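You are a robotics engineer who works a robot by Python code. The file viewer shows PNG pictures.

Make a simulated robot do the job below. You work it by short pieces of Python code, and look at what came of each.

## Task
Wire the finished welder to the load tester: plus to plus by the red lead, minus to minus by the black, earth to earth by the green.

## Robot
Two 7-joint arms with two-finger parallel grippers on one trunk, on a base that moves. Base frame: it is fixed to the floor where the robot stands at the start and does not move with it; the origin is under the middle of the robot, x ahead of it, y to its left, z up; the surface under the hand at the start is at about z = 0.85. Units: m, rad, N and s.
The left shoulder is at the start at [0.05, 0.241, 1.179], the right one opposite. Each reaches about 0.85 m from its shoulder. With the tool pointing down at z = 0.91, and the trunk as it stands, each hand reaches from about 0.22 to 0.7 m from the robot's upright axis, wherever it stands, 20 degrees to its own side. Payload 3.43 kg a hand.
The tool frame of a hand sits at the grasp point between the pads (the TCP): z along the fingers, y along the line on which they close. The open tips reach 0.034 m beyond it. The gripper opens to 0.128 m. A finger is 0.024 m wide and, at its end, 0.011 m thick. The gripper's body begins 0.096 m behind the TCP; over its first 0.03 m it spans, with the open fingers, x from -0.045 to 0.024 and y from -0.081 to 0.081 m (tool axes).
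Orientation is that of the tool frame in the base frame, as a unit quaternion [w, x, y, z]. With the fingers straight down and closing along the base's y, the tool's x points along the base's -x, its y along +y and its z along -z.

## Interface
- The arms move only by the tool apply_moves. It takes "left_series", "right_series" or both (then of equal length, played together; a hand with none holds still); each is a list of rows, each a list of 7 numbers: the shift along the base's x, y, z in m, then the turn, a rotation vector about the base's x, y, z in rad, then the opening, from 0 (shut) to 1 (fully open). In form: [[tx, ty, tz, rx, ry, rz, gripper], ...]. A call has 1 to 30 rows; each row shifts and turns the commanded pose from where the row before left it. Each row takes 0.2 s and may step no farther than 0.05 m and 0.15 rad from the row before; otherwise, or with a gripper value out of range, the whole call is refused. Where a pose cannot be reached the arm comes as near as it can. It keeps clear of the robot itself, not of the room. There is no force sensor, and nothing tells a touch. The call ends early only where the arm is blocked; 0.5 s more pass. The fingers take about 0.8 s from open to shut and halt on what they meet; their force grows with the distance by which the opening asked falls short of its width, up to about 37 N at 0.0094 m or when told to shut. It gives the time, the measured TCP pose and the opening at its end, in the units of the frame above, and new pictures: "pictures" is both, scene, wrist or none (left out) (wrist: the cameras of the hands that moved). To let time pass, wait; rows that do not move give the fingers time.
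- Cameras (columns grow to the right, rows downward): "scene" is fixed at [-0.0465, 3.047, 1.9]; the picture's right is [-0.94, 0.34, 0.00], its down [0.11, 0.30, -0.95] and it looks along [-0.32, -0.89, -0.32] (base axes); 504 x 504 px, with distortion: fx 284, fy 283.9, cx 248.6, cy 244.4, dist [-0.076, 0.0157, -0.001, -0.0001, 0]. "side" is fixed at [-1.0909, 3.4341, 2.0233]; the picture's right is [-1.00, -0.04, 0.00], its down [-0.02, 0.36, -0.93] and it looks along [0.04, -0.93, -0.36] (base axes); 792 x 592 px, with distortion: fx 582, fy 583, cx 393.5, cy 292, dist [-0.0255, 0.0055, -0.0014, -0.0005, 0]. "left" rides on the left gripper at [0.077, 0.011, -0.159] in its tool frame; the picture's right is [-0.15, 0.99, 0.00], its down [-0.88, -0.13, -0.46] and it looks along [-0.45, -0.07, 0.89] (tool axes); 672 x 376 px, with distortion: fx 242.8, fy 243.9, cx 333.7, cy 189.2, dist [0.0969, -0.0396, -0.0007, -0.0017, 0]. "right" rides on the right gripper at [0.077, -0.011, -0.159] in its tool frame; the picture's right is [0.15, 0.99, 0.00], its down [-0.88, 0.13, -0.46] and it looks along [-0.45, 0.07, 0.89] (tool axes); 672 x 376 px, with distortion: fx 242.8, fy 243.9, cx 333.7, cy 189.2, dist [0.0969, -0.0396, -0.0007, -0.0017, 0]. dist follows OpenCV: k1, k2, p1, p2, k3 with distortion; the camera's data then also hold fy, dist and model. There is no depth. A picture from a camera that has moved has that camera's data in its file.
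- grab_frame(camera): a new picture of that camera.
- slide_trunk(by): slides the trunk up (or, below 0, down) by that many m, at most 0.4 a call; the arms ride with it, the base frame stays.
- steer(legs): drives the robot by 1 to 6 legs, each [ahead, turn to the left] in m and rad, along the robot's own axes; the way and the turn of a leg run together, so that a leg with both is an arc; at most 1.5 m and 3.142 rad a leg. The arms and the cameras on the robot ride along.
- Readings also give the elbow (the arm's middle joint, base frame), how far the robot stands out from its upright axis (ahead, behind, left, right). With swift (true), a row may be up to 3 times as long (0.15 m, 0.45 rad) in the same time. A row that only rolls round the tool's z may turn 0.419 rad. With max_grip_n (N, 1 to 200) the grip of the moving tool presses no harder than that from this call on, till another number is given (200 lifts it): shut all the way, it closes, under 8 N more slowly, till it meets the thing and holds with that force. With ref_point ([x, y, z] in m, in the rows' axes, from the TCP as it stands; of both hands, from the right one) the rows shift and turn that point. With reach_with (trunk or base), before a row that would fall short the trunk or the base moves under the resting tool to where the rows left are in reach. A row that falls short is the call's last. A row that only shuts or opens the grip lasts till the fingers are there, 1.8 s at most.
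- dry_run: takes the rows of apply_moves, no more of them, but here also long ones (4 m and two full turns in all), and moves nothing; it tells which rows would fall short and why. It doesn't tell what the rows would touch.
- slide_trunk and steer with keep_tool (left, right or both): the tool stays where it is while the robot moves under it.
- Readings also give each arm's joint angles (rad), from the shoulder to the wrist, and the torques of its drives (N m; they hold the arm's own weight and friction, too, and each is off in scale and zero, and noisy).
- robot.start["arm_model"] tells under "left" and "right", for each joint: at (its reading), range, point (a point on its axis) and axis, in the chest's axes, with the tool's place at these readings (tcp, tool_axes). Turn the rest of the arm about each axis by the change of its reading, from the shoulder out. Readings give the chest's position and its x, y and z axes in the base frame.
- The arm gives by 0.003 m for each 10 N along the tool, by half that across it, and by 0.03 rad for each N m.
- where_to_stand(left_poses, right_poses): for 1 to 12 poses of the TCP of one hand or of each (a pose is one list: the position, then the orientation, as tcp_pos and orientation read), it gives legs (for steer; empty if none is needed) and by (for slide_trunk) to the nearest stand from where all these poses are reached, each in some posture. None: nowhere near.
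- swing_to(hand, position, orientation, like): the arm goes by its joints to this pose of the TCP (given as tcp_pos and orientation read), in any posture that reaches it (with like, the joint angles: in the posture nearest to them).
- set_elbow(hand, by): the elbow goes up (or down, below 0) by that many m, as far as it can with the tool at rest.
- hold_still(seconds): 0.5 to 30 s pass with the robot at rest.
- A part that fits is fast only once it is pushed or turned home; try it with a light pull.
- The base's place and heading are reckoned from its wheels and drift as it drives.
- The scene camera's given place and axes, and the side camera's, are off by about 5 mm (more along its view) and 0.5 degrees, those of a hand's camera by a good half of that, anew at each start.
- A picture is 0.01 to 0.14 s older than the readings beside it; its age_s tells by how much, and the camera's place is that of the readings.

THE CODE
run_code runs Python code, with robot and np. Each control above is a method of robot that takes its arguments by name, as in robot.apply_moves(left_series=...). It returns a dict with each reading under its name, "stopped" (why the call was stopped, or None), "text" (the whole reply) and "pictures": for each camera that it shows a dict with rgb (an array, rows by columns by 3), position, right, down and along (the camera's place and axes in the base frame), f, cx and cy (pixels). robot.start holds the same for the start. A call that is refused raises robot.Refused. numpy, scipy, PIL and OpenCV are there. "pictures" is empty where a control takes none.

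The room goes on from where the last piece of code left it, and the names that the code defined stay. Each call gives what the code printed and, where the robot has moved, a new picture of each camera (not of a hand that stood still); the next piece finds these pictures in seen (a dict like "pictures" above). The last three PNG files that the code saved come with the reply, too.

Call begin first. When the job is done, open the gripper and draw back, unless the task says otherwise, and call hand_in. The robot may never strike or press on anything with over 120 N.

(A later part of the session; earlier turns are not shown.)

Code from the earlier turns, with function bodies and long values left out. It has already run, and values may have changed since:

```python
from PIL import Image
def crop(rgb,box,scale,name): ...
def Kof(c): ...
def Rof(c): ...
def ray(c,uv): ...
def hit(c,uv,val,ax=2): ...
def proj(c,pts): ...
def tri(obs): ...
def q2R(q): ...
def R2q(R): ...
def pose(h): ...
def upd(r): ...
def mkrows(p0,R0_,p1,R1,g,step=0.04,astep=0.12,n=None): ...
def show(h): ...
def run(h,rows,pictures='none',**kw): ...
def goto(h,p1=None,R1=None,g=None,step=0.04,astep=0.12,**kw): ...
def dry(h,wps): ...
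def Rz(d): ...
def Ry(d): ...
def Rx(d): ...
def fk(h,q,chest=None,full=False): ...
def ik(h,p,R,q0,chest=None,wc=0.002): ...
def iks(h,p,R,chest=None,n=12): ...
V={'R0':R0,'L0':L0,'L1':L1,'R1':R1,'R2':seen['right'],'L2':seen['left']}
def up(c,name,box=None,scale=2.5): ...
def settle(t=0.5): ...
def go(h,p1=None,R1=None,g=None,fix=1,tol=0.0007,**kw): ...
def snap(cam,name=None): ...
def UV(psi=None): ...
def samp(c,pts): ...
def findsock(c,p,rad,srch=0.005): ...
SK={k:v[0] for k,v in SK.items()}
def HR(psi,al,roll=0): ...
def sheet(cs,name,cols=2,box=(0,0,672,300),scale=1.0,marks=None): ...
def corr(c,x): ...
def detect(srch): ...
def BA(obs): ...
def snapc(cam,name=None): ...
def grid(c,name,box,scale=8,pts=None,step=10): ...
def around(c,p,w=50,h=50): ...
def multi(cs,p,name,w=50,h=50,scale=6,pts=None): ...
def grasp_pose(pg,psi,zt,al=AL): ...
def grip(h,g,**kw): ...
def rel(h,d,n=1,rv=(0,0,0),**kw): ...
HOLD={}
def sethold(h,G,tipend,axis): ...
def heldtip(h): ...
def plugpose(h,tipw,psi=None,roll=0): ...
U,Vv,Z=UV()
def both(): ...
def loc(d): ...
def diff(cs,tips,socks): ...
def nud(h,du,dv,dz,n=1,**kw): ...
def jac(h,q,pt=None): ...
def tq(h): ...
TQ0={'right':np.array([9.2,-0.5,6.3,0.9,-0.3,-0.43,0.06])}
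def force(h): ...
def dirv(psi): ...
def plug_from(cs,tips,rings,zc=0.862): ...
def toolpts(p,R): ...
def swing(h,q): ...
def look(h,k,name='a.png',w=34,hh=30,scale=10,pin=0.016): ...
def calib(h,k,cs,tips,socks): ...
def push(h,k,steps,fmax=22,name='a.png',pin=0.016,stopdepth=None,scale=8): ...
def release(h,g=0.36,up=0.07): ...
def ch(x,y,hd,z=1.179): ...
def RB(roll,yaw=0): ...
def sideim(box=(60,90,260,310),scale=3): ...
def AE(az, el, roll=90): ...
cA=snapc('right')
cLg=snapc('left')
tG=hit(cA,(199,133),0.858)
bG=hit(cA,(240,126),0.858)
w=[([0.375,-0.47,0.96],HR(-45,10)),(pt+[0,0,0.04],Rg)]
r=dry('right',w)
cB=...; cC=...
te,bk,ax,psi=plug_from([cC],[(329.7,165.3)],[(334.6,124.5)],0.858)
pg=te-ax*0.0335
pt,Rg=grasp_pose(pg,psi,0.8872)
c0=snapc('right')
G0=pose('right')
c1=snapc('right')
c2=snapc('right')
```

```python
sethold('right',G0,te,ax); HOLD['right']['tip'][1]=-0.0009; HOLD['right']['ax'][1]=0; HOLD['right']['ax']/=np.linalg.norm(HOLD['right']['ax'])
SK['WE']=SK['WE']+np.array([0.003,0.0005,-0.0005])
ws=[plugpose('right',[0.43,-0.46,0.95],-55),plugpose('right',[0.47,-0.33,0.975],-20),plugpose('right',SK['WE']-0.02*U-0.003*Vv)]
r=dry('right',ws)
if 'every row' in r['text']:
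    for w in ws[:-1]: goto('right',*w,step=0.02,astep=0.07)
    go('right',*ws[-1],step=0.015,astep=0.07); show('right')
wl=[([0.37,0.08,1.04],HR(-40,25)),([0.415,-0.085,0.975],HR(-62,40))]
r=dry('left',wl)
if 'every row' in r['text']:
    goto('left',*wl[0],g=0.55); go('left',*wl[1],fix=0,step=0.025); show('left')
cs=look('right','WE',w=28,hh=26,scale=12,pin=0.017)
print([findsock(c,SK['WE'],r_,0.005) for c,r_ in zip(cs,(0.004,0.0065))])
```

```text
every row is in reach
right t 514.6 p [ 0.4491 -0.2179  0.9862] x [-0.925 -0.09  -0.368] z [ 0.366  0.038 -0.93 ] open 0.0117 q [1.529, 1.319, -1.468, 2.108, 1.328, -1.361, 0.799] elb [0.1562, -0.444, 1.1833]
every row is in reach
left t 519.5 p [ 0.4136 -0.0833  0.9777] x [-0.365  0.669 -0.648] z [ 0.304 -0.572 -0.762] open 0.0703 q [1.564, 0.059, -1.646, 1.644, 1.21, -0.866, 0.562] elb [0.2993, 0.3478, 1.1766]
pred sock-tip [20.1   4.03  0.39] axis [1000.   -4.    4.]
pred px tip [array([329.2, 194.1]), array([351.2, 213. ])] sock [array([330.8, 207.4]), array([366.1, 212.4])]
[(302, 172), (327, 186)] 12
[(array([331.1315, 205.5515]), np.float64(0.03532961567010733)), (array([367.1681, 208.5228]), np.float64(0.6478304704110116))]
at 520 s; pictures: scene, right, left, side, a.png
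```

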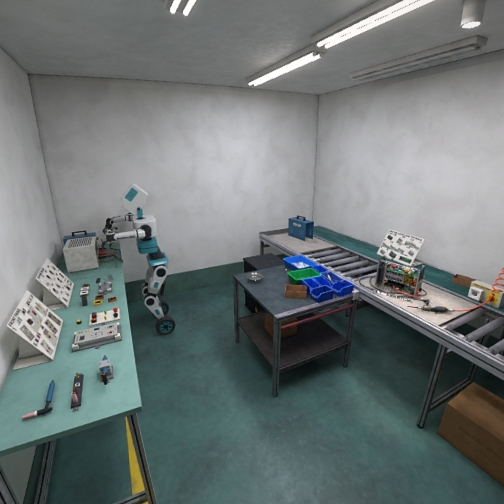

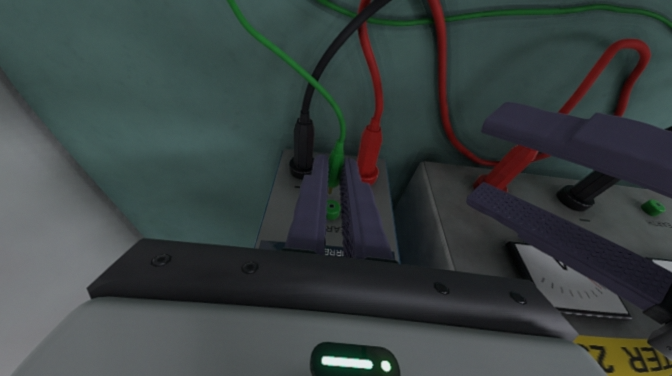

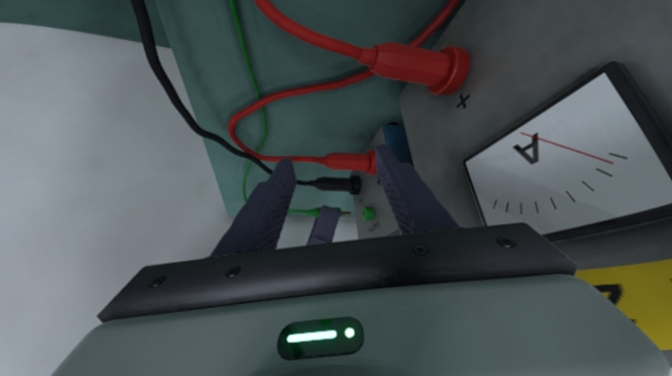

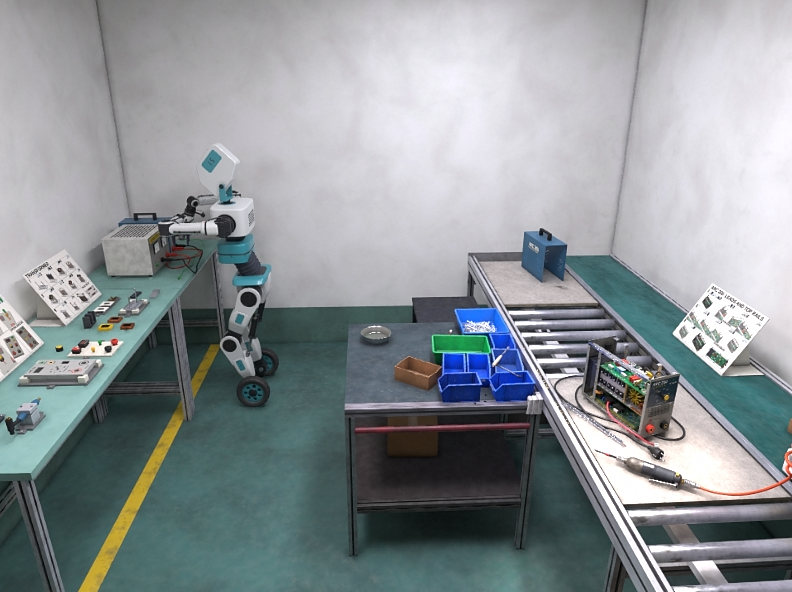

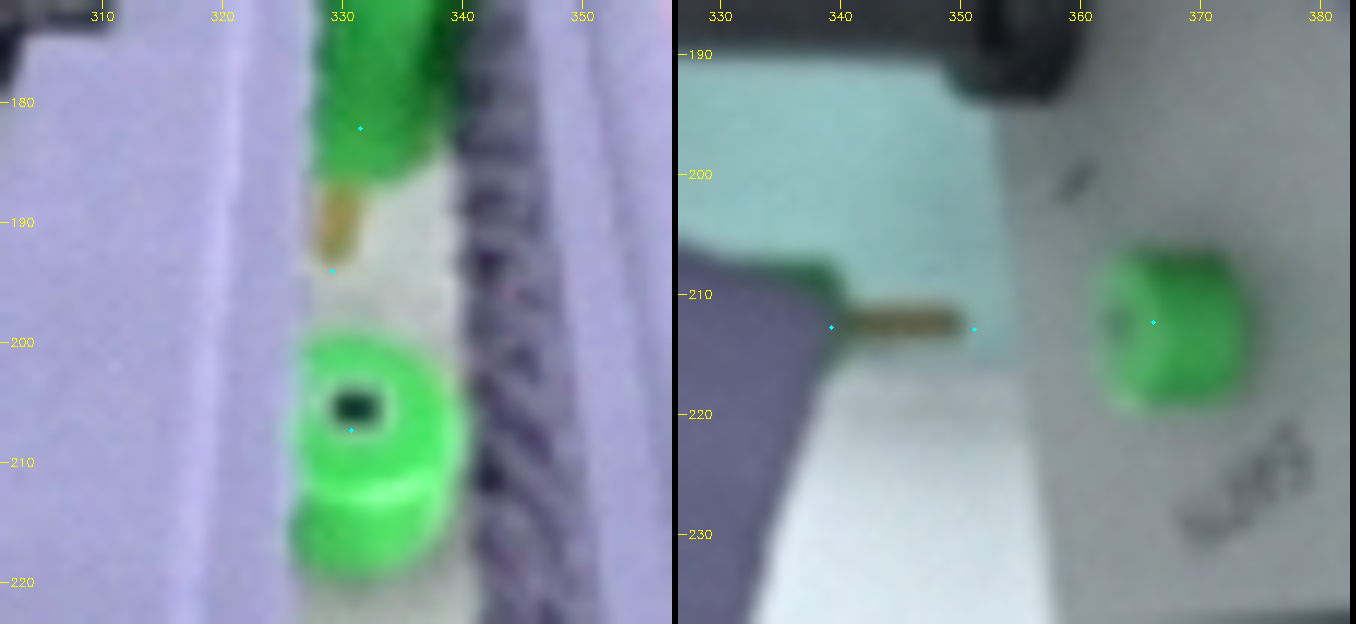

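```python
d=calib('right','WE',cs,[(329.2,192.6),(350,212.4)],[(331.1,205.5),(363.3,212.6)])
nud('right',d[0]-4.5,d[1],d[2],4)
cs=look('right','WE',w=20,hh=18,scale=17,pin=0.016)
```

```text
tip [ 0.4922 -0.2137  0.957 ] [array([ 0. , -0.1]), array([0.1, 0.1])] sock [ 0.5093 -0.2079  0.9585] [array([ 0. , -0.2]), array([0.1, 0.1])] 
sock-tip mm (u,v,z) [17.57  4.14  1.57]
moved [12.84  3.87  2.  ] tq [9.36, -0.05, 6.53, 0.44, -0.23, 0.19, 0.07]
pred sock-tip [ 4.74  0.37 -0.43] axis [1000.   -4.    4.]
pred px tip [array([329. , 192.7]), array([360.1, 213.1])] sock [array([328.9, 195.5]), array([363.4, 212.7])]
[(309, 173), (339, 194)] 17
at 522 s; pictures: scene, right, side, a.png
```

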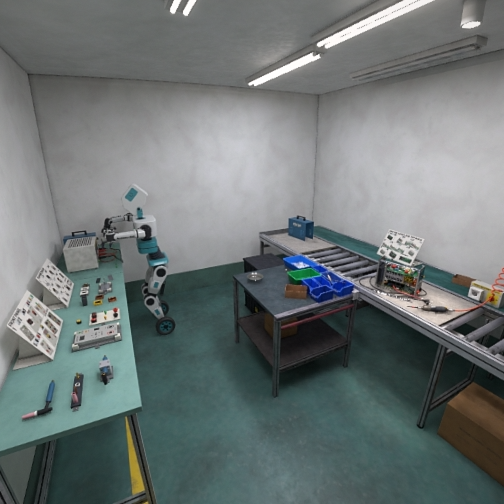

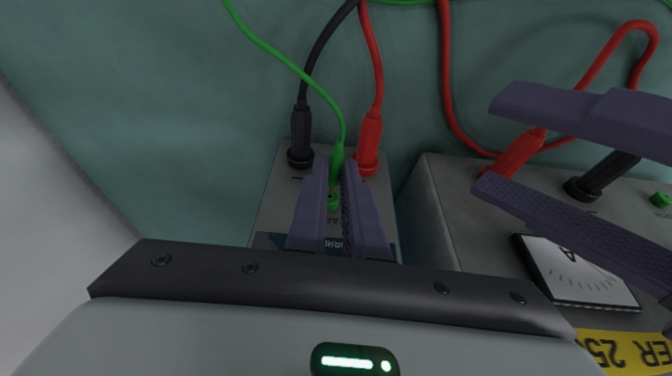

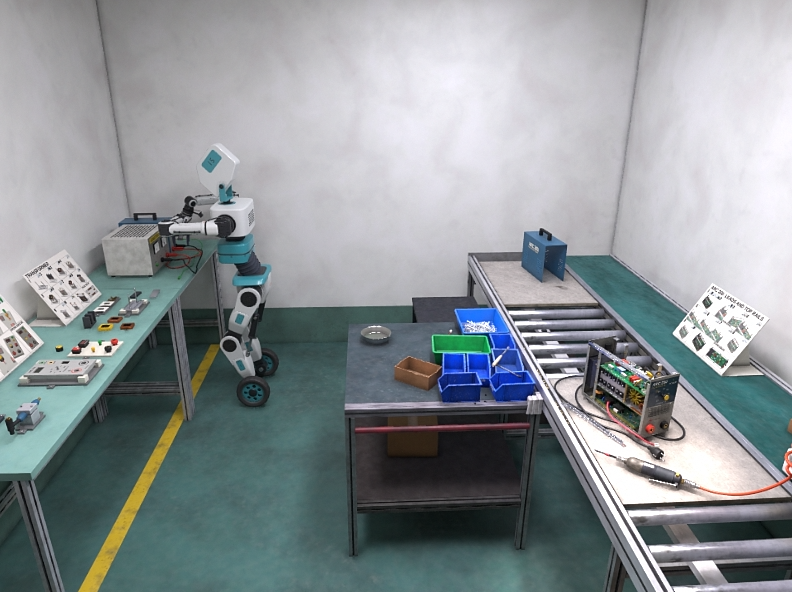

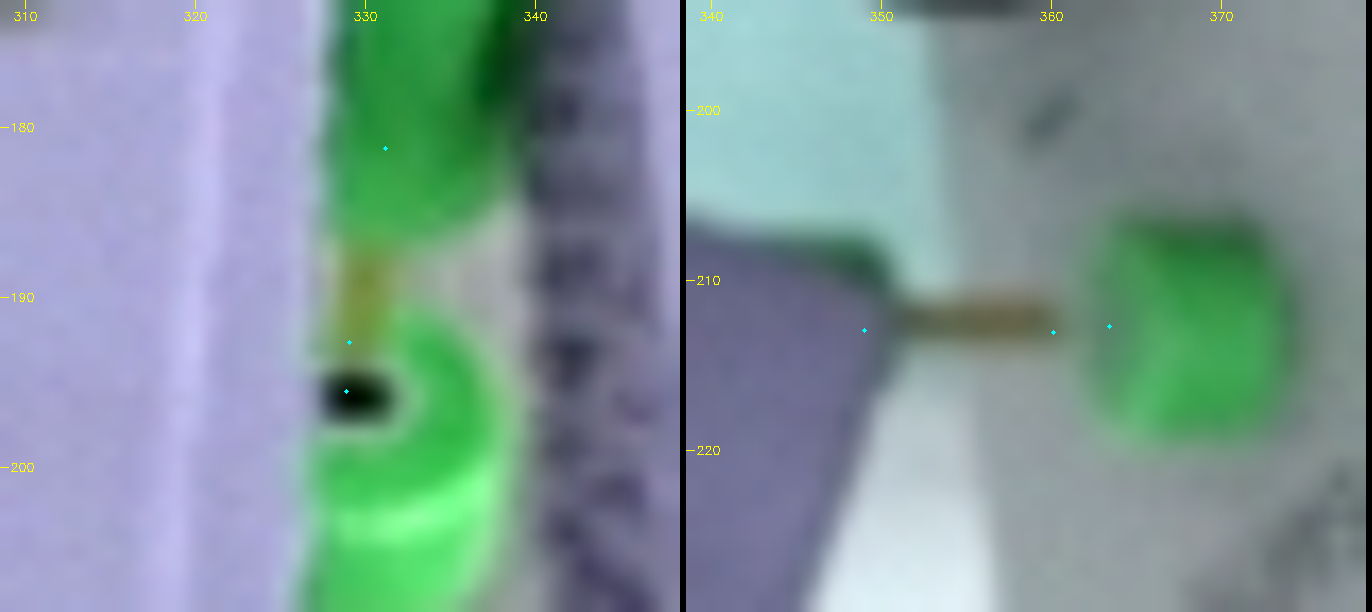

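```python
d=calib('right','WE',cs,[(329.2,192.6),(360.1,212.5)],[(329.4,195.9),(363.6,212.8)])
nud('right',d[0]-1.5,d[1],d[2],2)
TQ0['right']=tq('right')
cs=look('right','WE',w=20,hh=18,scale=17,pin=0.016)
```

```text
tip [ 0.5048 -0.2085  0.9584] [array([ 0. , -0.2]), array([0.1, 0.1])] sock [ 0.5093 -0.2073  0.9589] [array([ 0., -0.]), array([0., 0.])] 
sock-tip mm (u,v,z) [4.58 0.75 0.48]
moved [ 3.57 -0.45  0.3 ] tq [9.38, -0.13, 6.76, 0.56, -0.23, 0.2, 0.03]
pred sock-tip [1.07 1.27 0.26] axis [1000.   -6.    2.]
pred px tip [array([328.5, 190.4]), array([362.5, 212.9])] sock [array([329.7, 191.5]), array([363.6, 212.8])]
[(309, 170), (340, 194)] 17
at 524 s; pictures: scene, right, side, a.png
```

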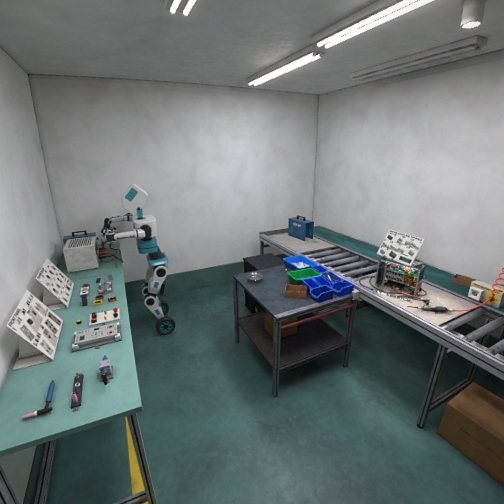

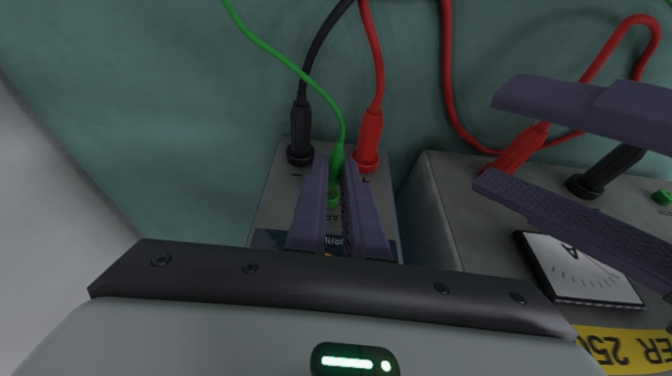

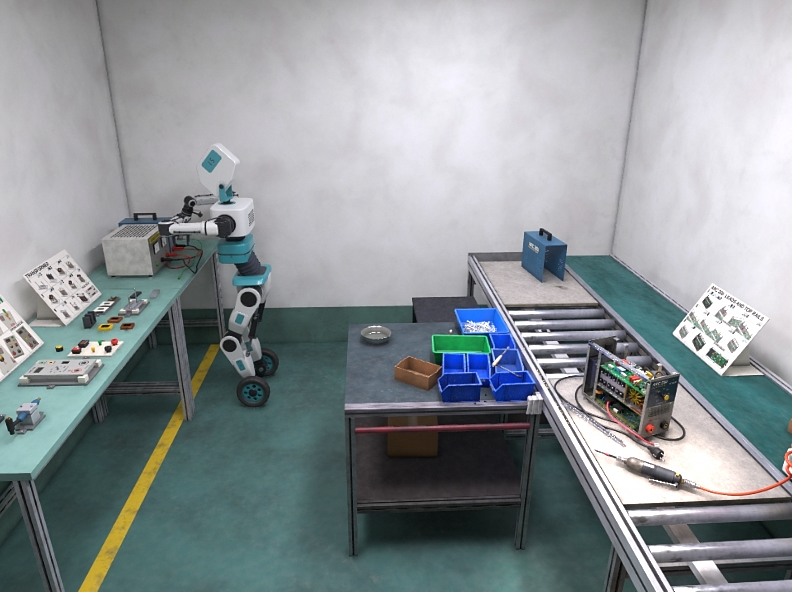

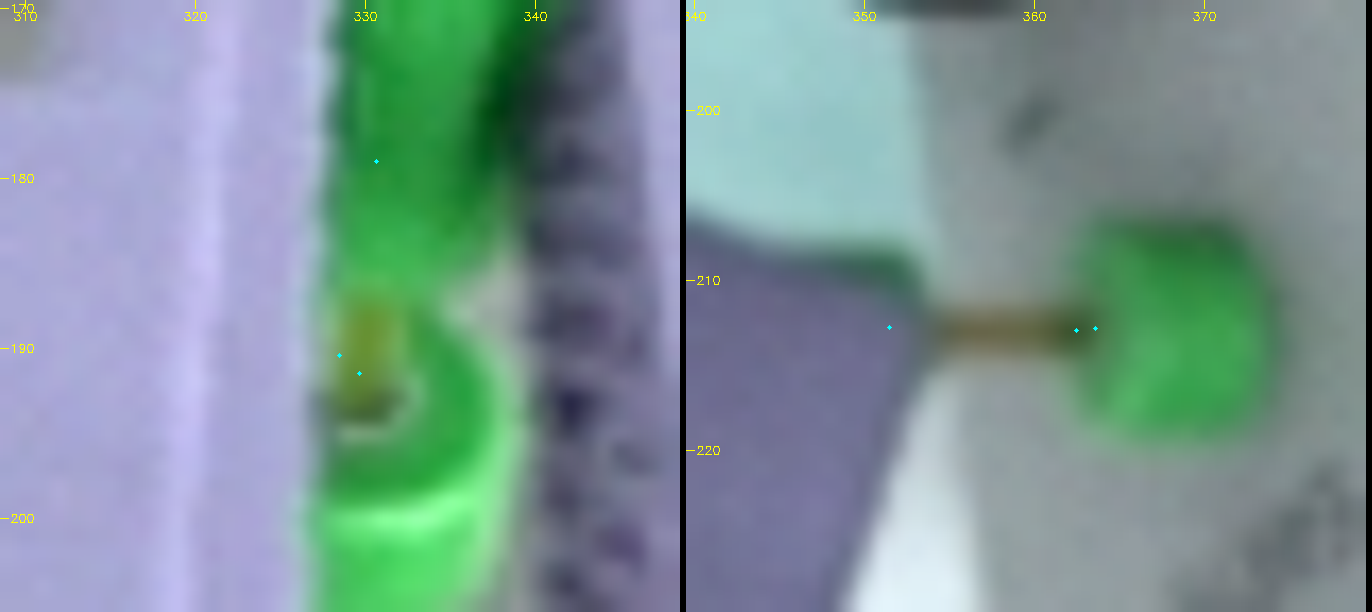

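```python
nud('right',2,0.6,0,2); print(force('right'))
push('right','WE',[3,3,3,3],fmax=7,scale=9)
c=snapc('right'); grid(c,'b.png',(305,140,365,220),9)
```

```text
moved [1.04 1.41 0.2 ] tq [10.4, -1.38, 7.04, 0.52, -0.37, 0.61, 0.04]
[1.3 0.9 0.7]
moved [ 4.87 -0.58 -0.6 ] tq [10.37, -1.02, 7.14, 0.26, -0.55, 0.85, 0.01]
   sock-tip [-4.72  0.58  0.83] axis [1000.   -8.   -2.] F [2.7 0.9 0.1]
moved [1.44 0.36 0.3 ] tq [10.19, -1.23, 7.5, 0.26, -0.65, 0.94, 0.03]
   sock-tip [-6.16  0.37  0.53] axis [1000.  -10.   -2.] F [ 3.3  0.9 -0. ]
moved [2.26 0.48 1.  ] tq [10.6, -0.92, 7.72, -0.44, -1.1, 1.18, 0.07]
   sock-tip [-8.35 -0.26 -0.37] axis [1000.  -10.   -5.] F [ 5.5  0.2 -0.3]
moved [ 1.23 -0.82  0.  ] tq [11.29, -1.79, 8.12, -0.65, -1.41, 1.71, 0.05]
   sock-tip [-9.46  0.48 -0.2 ] axis [1000.   -6.   -9.] F [ 7.9  0.9 -0.3]
at 529 s; pictures: scene, right, side, a.png, b.png
```

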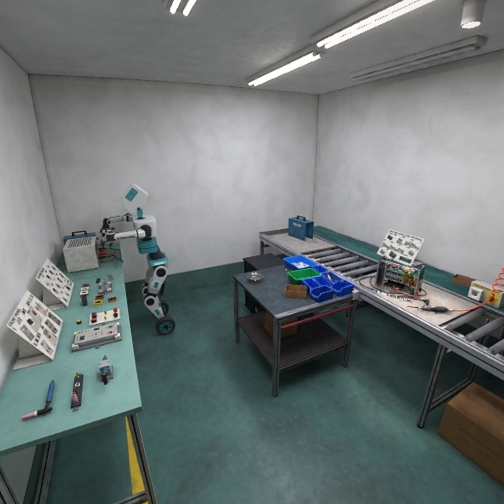

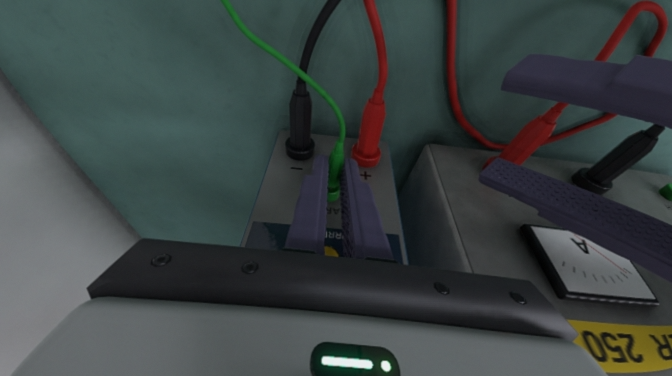

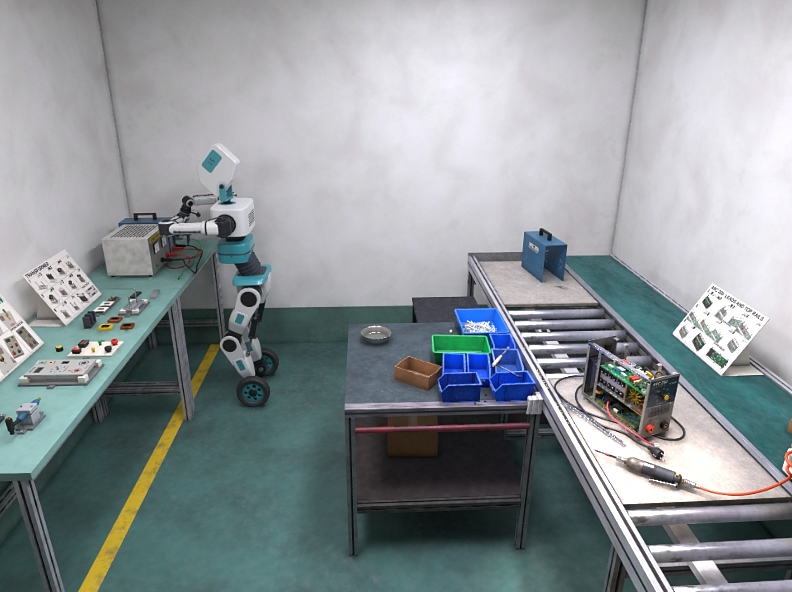

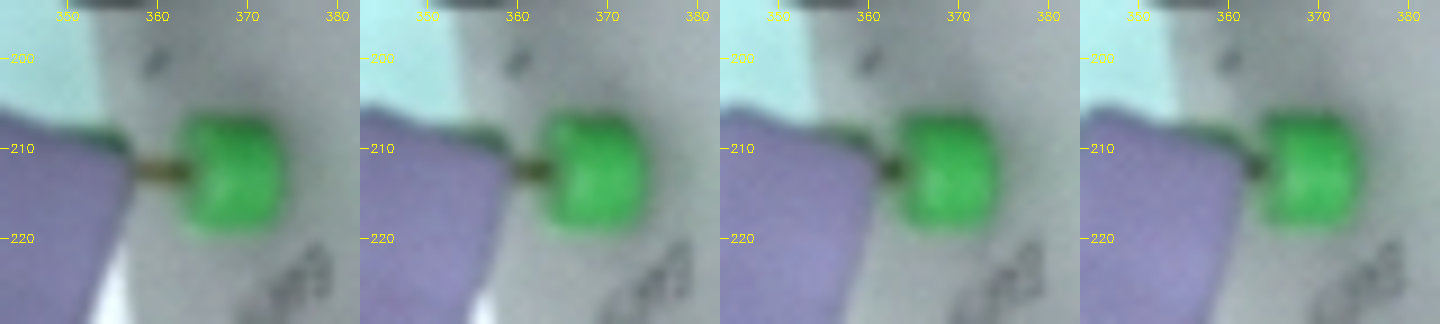

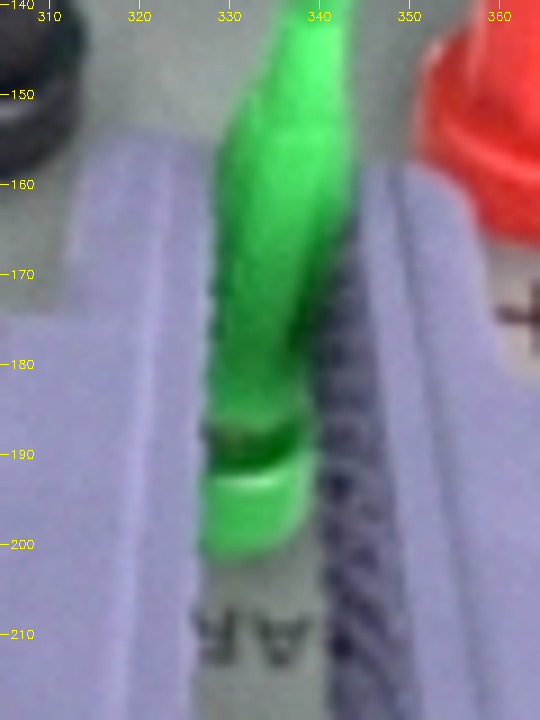

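```python
push('right','WE',[3,3,3,3,3,3,2,2],fmax=16,scale=9)
c=snapc('right'); grid(c,'b.png',(305,140,365,220),9)
```

```text
moved [ 0.91  0.01 -0.6 ] tq [11.8, -1.61, 8.35, -1.62, -2.04, 2.19, 0.07]
   sock-tip [-10.25   0.46   0.57] axis [1000.   -6.  -12.] F [11.5  0.2 -1.1]
moved [4.34 0.18 0.7 ] tq [11.34, -2.06, 8.24, -1.11, -1.59, 1.96, 0.09]
   sock-tip [-14.7    0.29  -0.29] axis [1000.   -4.   -9.] F [ 9.5  0.9 -1. ]
moved [ 1.17 -1.42 -0.1 ] tq [12.84, -2.18, 9.01, -2.47, -2.6, 3.02, 0.13]
   sock-tip [-15.64   1.63   0.15] axis [1000.   -1.  -17.] F [15.5  0.6 -1.2]
moved [0.21 0.08 0.1 ] tq [13.03, -3.4, 9.61, -3.04, -3.17, 4.19, 0.1]
   sock-tip [-15.71   1.62   0.23] axis [1000.   -3.  -21.] F [21.4  2.  -3.3]
at 534 s; pictures: scene, right, side, a.png, b.png
```

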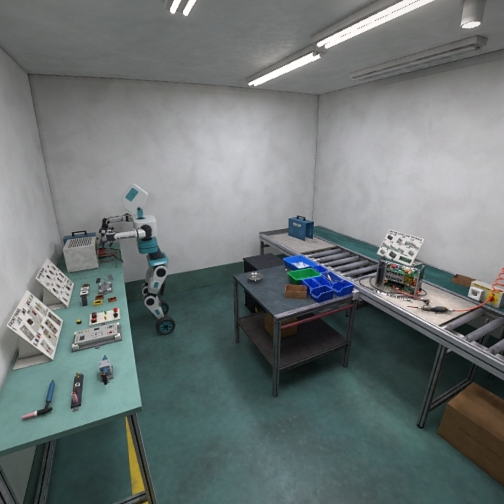

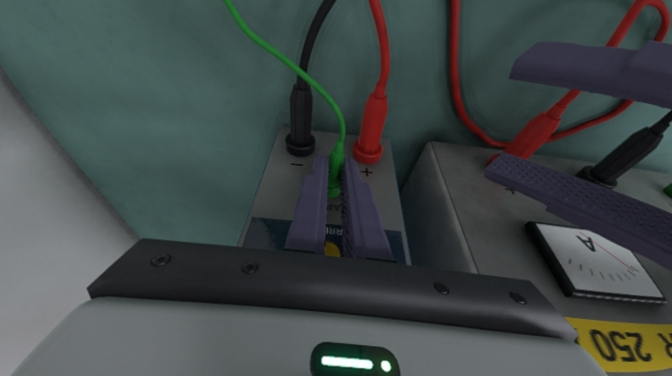

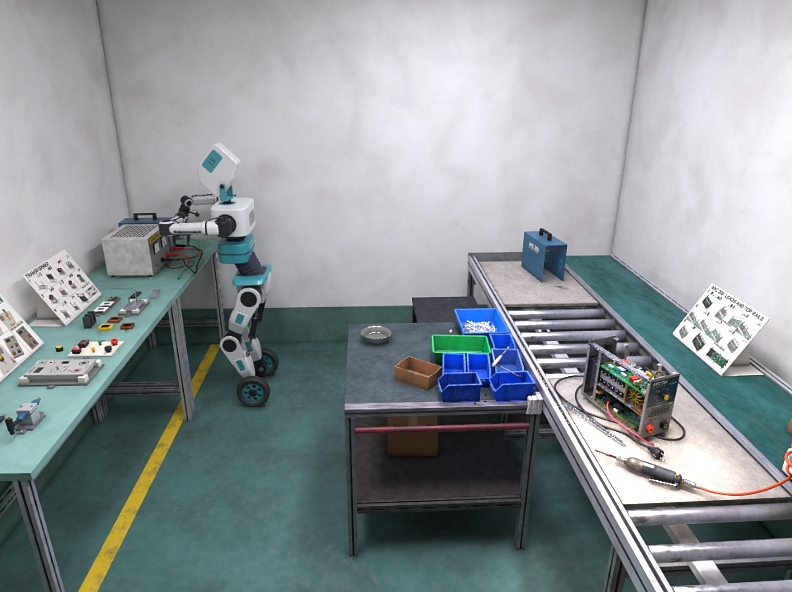

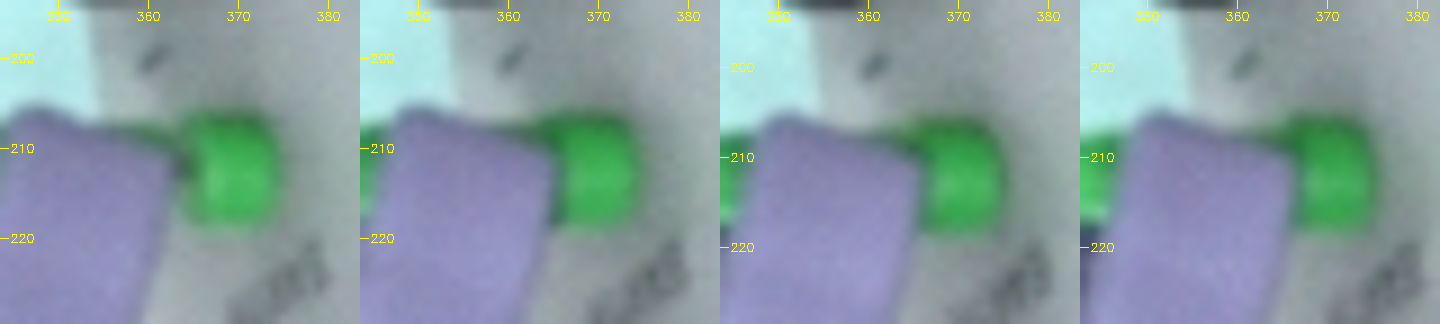

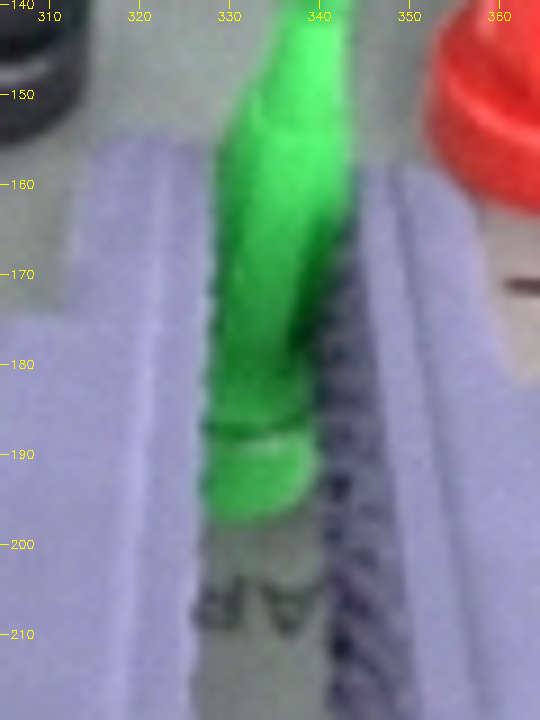

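```python
push('right','WE',[-8,-3,-2,-1.5,-1,-1,-1],fmax=99,name='b.png')
release('right',g=0.28)
c=snapc('left'); grid(c,'a.png',(300,150,400,235),10)
```

```text
moved [-0.53 -0.25 -0.5 ] tq [10.74, -1.32, 7.85, -0.42, -1.01, 1.27, 0.15]
   sock-tip [-15.69   1.67   0.02] axis [1000.    0.   -4.] F [ 5.4  0.6 -0. ]
moved [-0.24  1.63 -0.6 ] tq [10.14, -0.14, 7.09, 0.61, -0.32, 0.49, 0.17]
   sock-tip [-15.62   0.12   0.36] axis [1000.   -2.    2.] F [0.5 0.4 1. ]
moved [-0.2   0.02 -0.2 ] tq [9.77, -0.17, 6.91, 1.42, 0.38, -0.36, 0.12]
   sock-tip [-15.55   0.1    0.38] axis [1000.   -2.    6.] F [-4.8  0.3  2.8]
moved [ 0.4  -0.04  0.5 ] tq [11.52, -1.55, 7.84, -0.84, -1.38, 1.34, 0.13]
F 6.5
moved [-0.3   0.03 -0.3 ] tq [10.09, -0.85, 7.08, 0.56, -0.32, 0.47, 0.1]
F [0.7 0.5 0.7]
right opening 0.0358
at 543 s; pictures: scene, right, side, b.png, a.png
```

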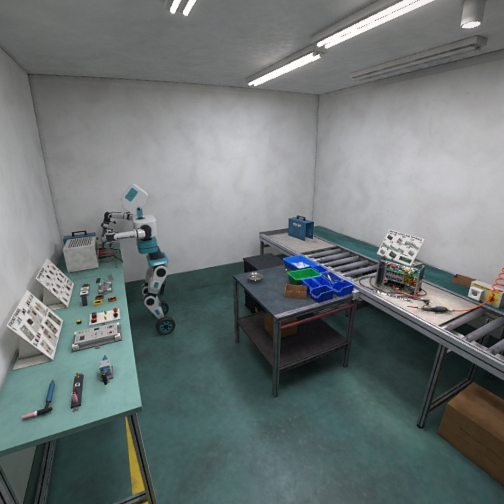

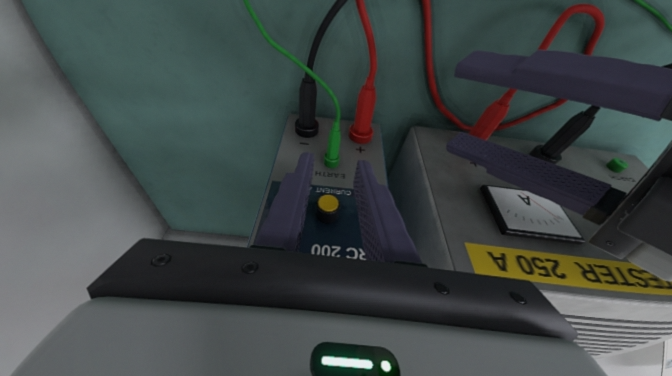

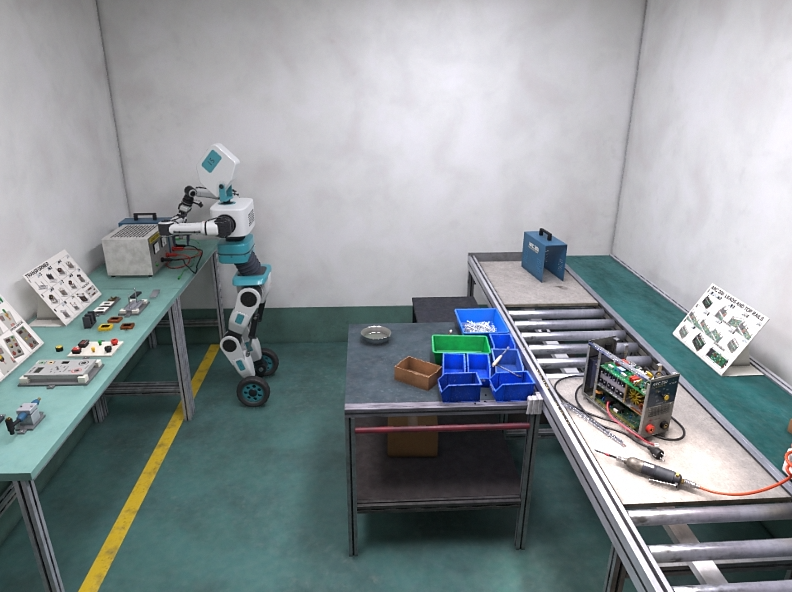

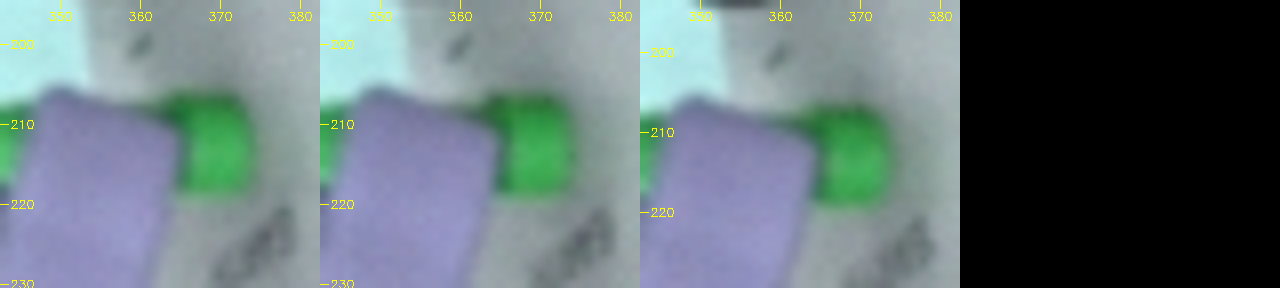

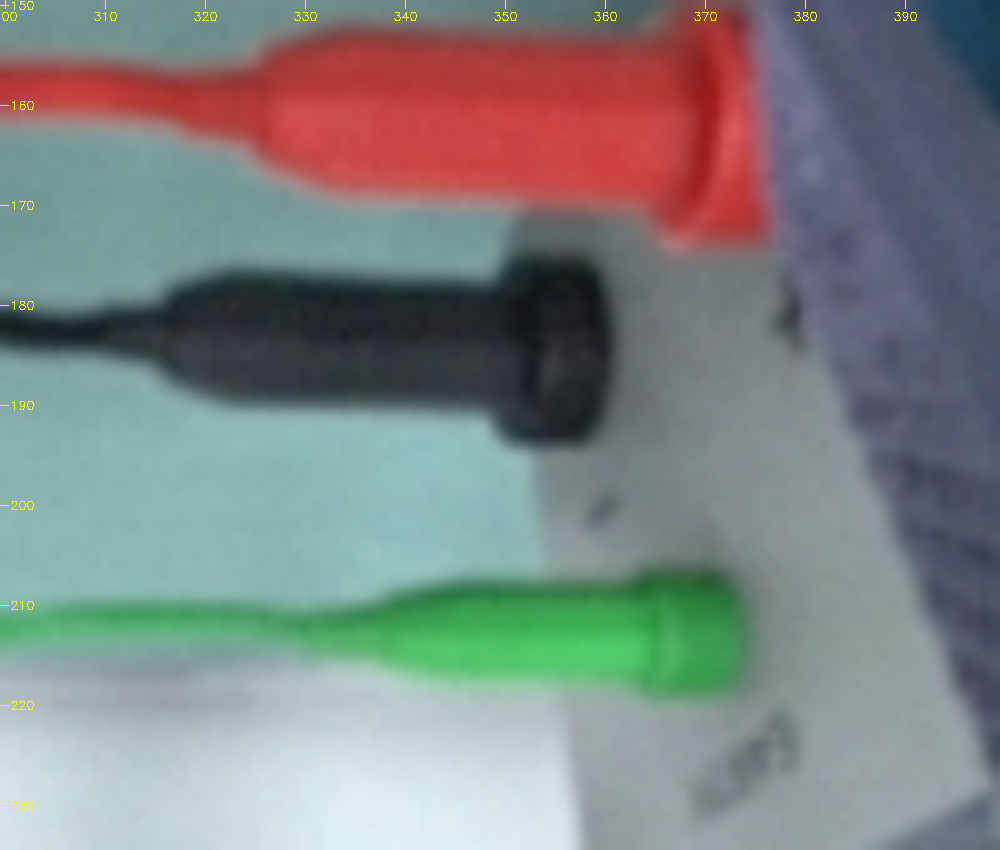

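```python
go('left',[0.37,0.08,1.04],HR(-30,25),fix=0)
go('right',[0.37,-0.12,1.08],HR(40,20),fix=0)
go('left',[0.32,0.26,0.99],HR(30,5),g=0.28,fix=0); cB=snapc('left'); cRr=snapc('right')
pg=np.array([0.3128,0.2525,0.858])
for ps in (96,88,80):
    pt,Rg=grasp_pose(pg,ps,0.8865); print(ps); dry('left',[(pt+[0,0,0.04],Rg),(pt,Rg)])
multi([cB],pg,'a.png',120,70,6,pts=[[0.3091,0.2857,0.858],[0.3148,0.233,0.858]])
```

```text
96
every row is in reach
88
every row is in reach
80
every row is in reach
[(208, 47)] 6
at 550 s; pictures: scene, right, left, side, a.png
```

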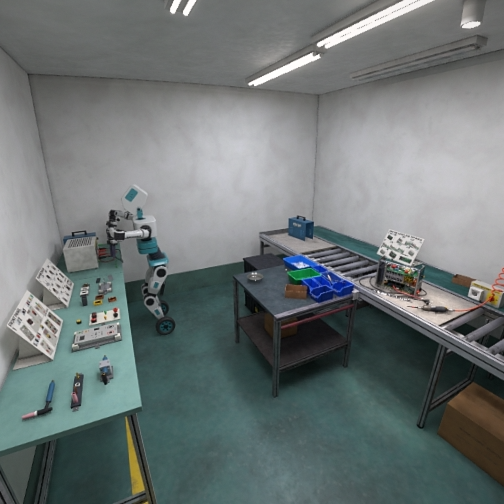

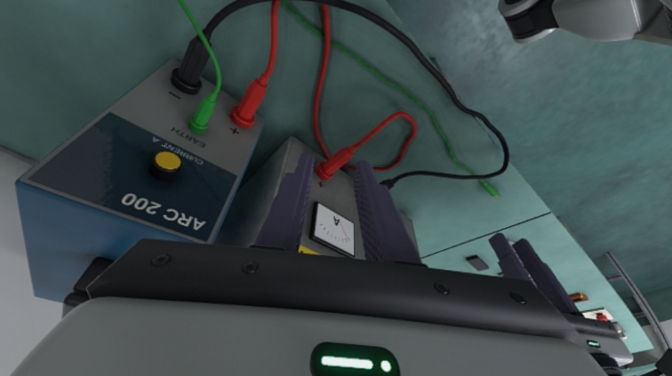

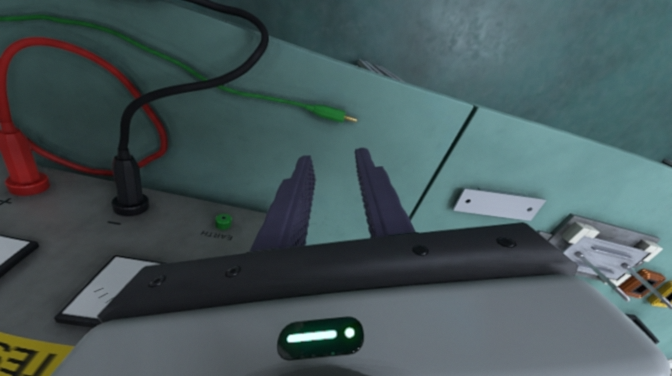

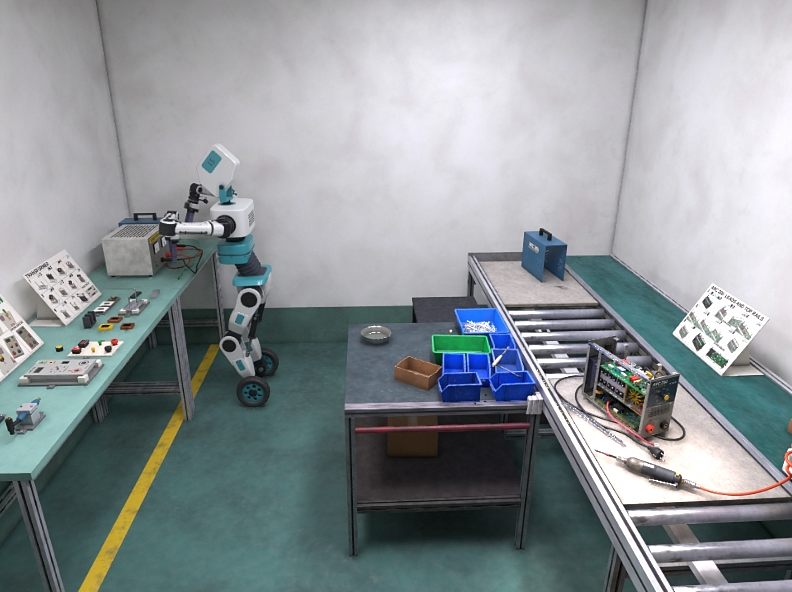

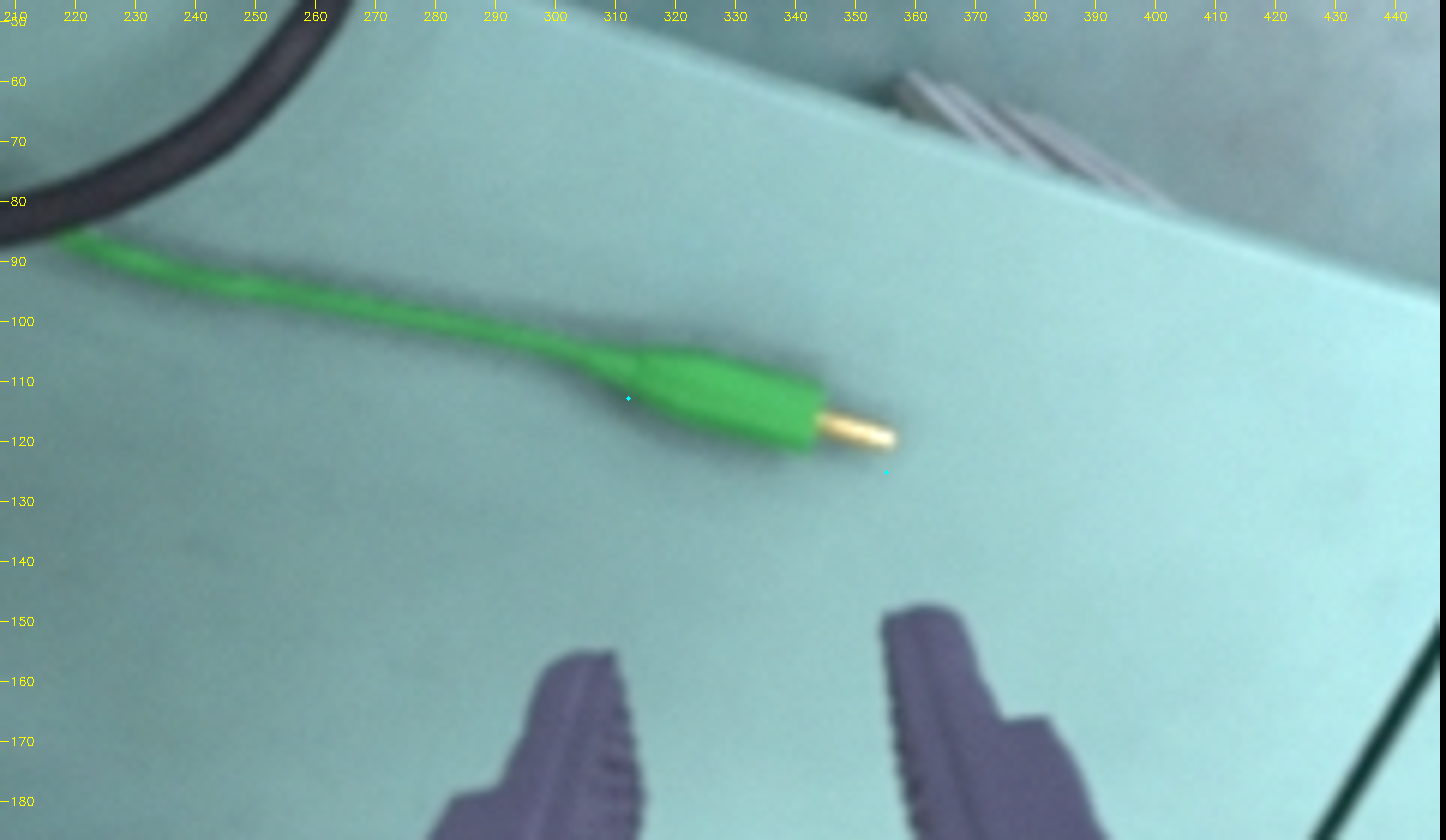

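```python
te,bk,ax,psi=plug_from([cB],[(357,120)],[(313.3,108.3)],0.858)
pg=te-ax*0.035
pt,Rg=grasp_pose(pg,psi-3,0.8865)
r=dry('left',[(pt+[0,0,0.04],Rg),(pt,Rg)])
if 'every row' in r['text']:
    go('left',pt+[0,0,0.04],Rg,step=0.02); cC=snapc('left'); show('left')
    multi([cC],pg,'a.png',60,60,7,pts=[te,bk])
```

```text
tri None None None None
plane [0.3027 0.2851 0.858 ] [0.3095 0.2324 0.858 ] len 0.053079277647123446 psi 97.39408715077217
every row is in reach
left t 554.4 p [0.3065 0.2395 0.9275] x [ 0.074 -0.925 -0.372] z [-0.032  0.371 -0.928] open 0.0362 q [2.222, 0.075, -2.354, 1.984, 2.023, -1.136, 3.009] elb [0.2452, 0.3548, 1.3568]
[(268, 74)] 7
at 554 s; pictures: scene, left, side, a.png
```

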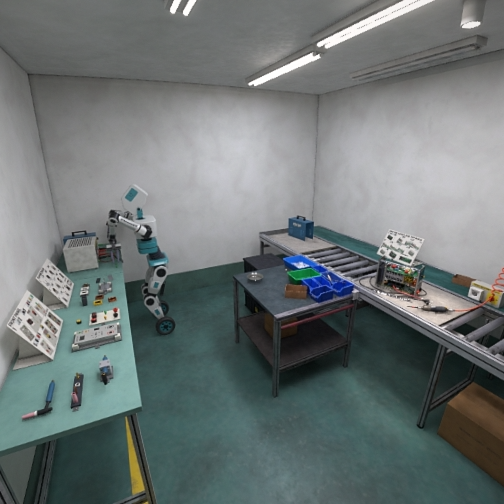

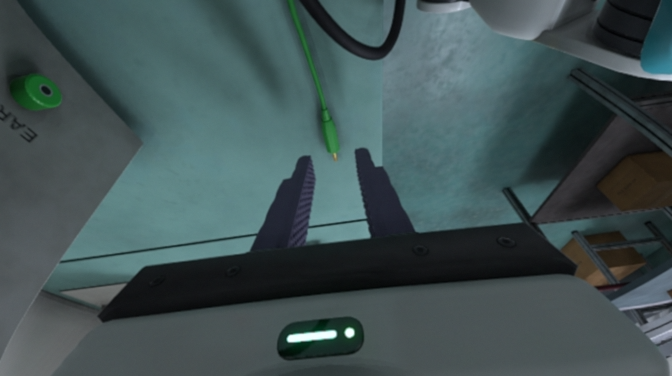

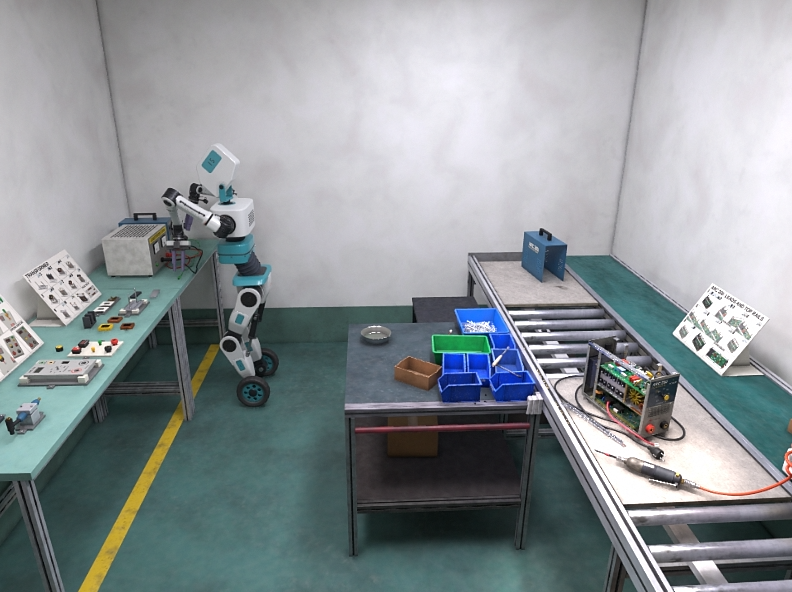

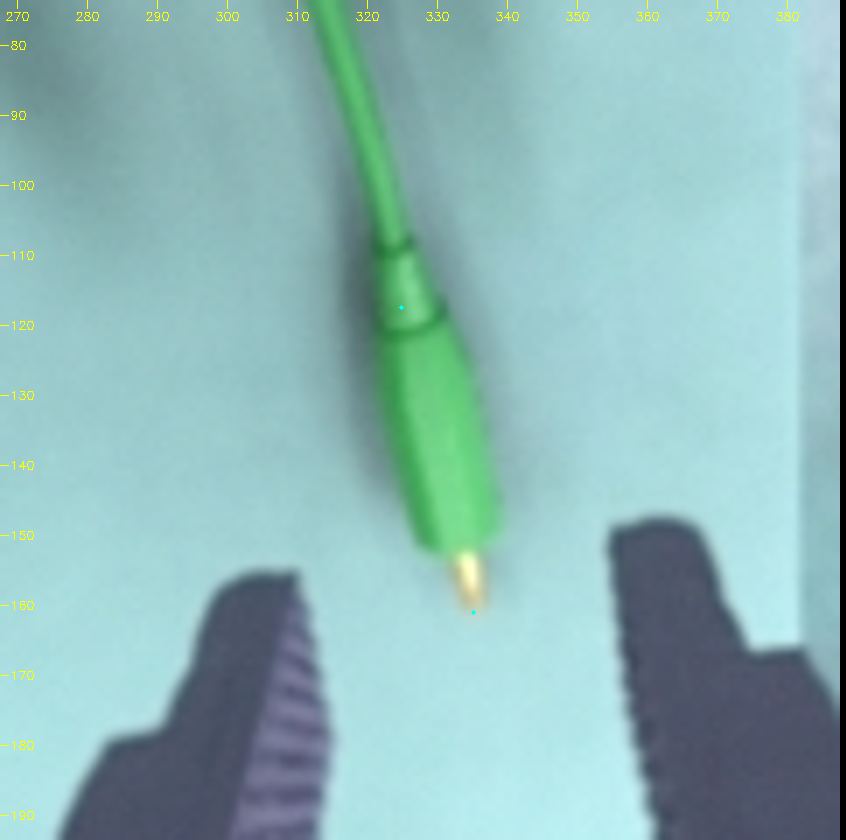

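```python
te,bk,ax,psi=plug_from([cB,cC],[(357,120),(335.1,160)],[(313.3,108.3),(326.3,118.8)],0.858)
pg=te-ax*0.0345
pt,Rg=grasp_pose(pg,psi-4,0.8868)
go('left',pt+[0,0,0.008],Rg,step=0.01,fix=1); print(pose('left')[0],tq('left'))
p=pose('left')[0]; rel('left',pt-p+[0,0,0.001],3); print(pose('left')[0],tq('left'))
for i in range(3):
    if pose('left')[0][2]<0.8872: break
    rel('left',[0,0,-0.0012]); print(pose('left')[0],tq('left'))
c0=snapc('left')
grip('left',0.15); grip('left',0.0); G0=pose('left'); c1=snapc('left')
sethold('left',G0,te,ax); print(HOLD['left'])
rel('left',[0.012,0,0.03],4); c2=snapc('left'); show('left')
Image.fromarray(np.hstack([grid(c,None,(295,120,375,215),6,pts=[te,bk] if c is not c2 else None) for c in (c0,c1,c2)])).save('a.png')
```

```text
tri [0.3028 0.2853 0.8563] [array([ 0. , -0.2]), array([-0.2,  0.1])] [0.3086 0.2323 0.8608] [array([-0. , -0.2]), array([-0.2,  0.1])]
plane [0.3027 0.2844 0.858 ] [0.309  0.2332 0.858 ] len 0.05158297402461998 psi 96.99500295173078
[0.3069 0.2391 0.8946] [11.52  3.51  2.63 -1.57 -0.2  -0.44 -0.04]
[0.3079 0.2377 0.8868] [12.24  3.57  2.59 -1.6  -0.17 -0.45 -0.06]
left opening 0.0193
left opening 0.0116
{'tip': array([-0.0327,  0.0031,  0.0443]), 'ax': array([-0.9245,  0.0765,  0.3735])}
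left t 563.6 p [0.3201 0.2373 0.9181] x [ 0.043 -0.926 -0.375] z [-0.014  0.375 -0.927] open 0.0116 q [2.246, -0.009, -2.433, 1.941, 2.072, -1.045, 2.934] elb [0.2385, 0.3293, 1.3642]
at 564 s; pictures: scene, left, side, a.png
```

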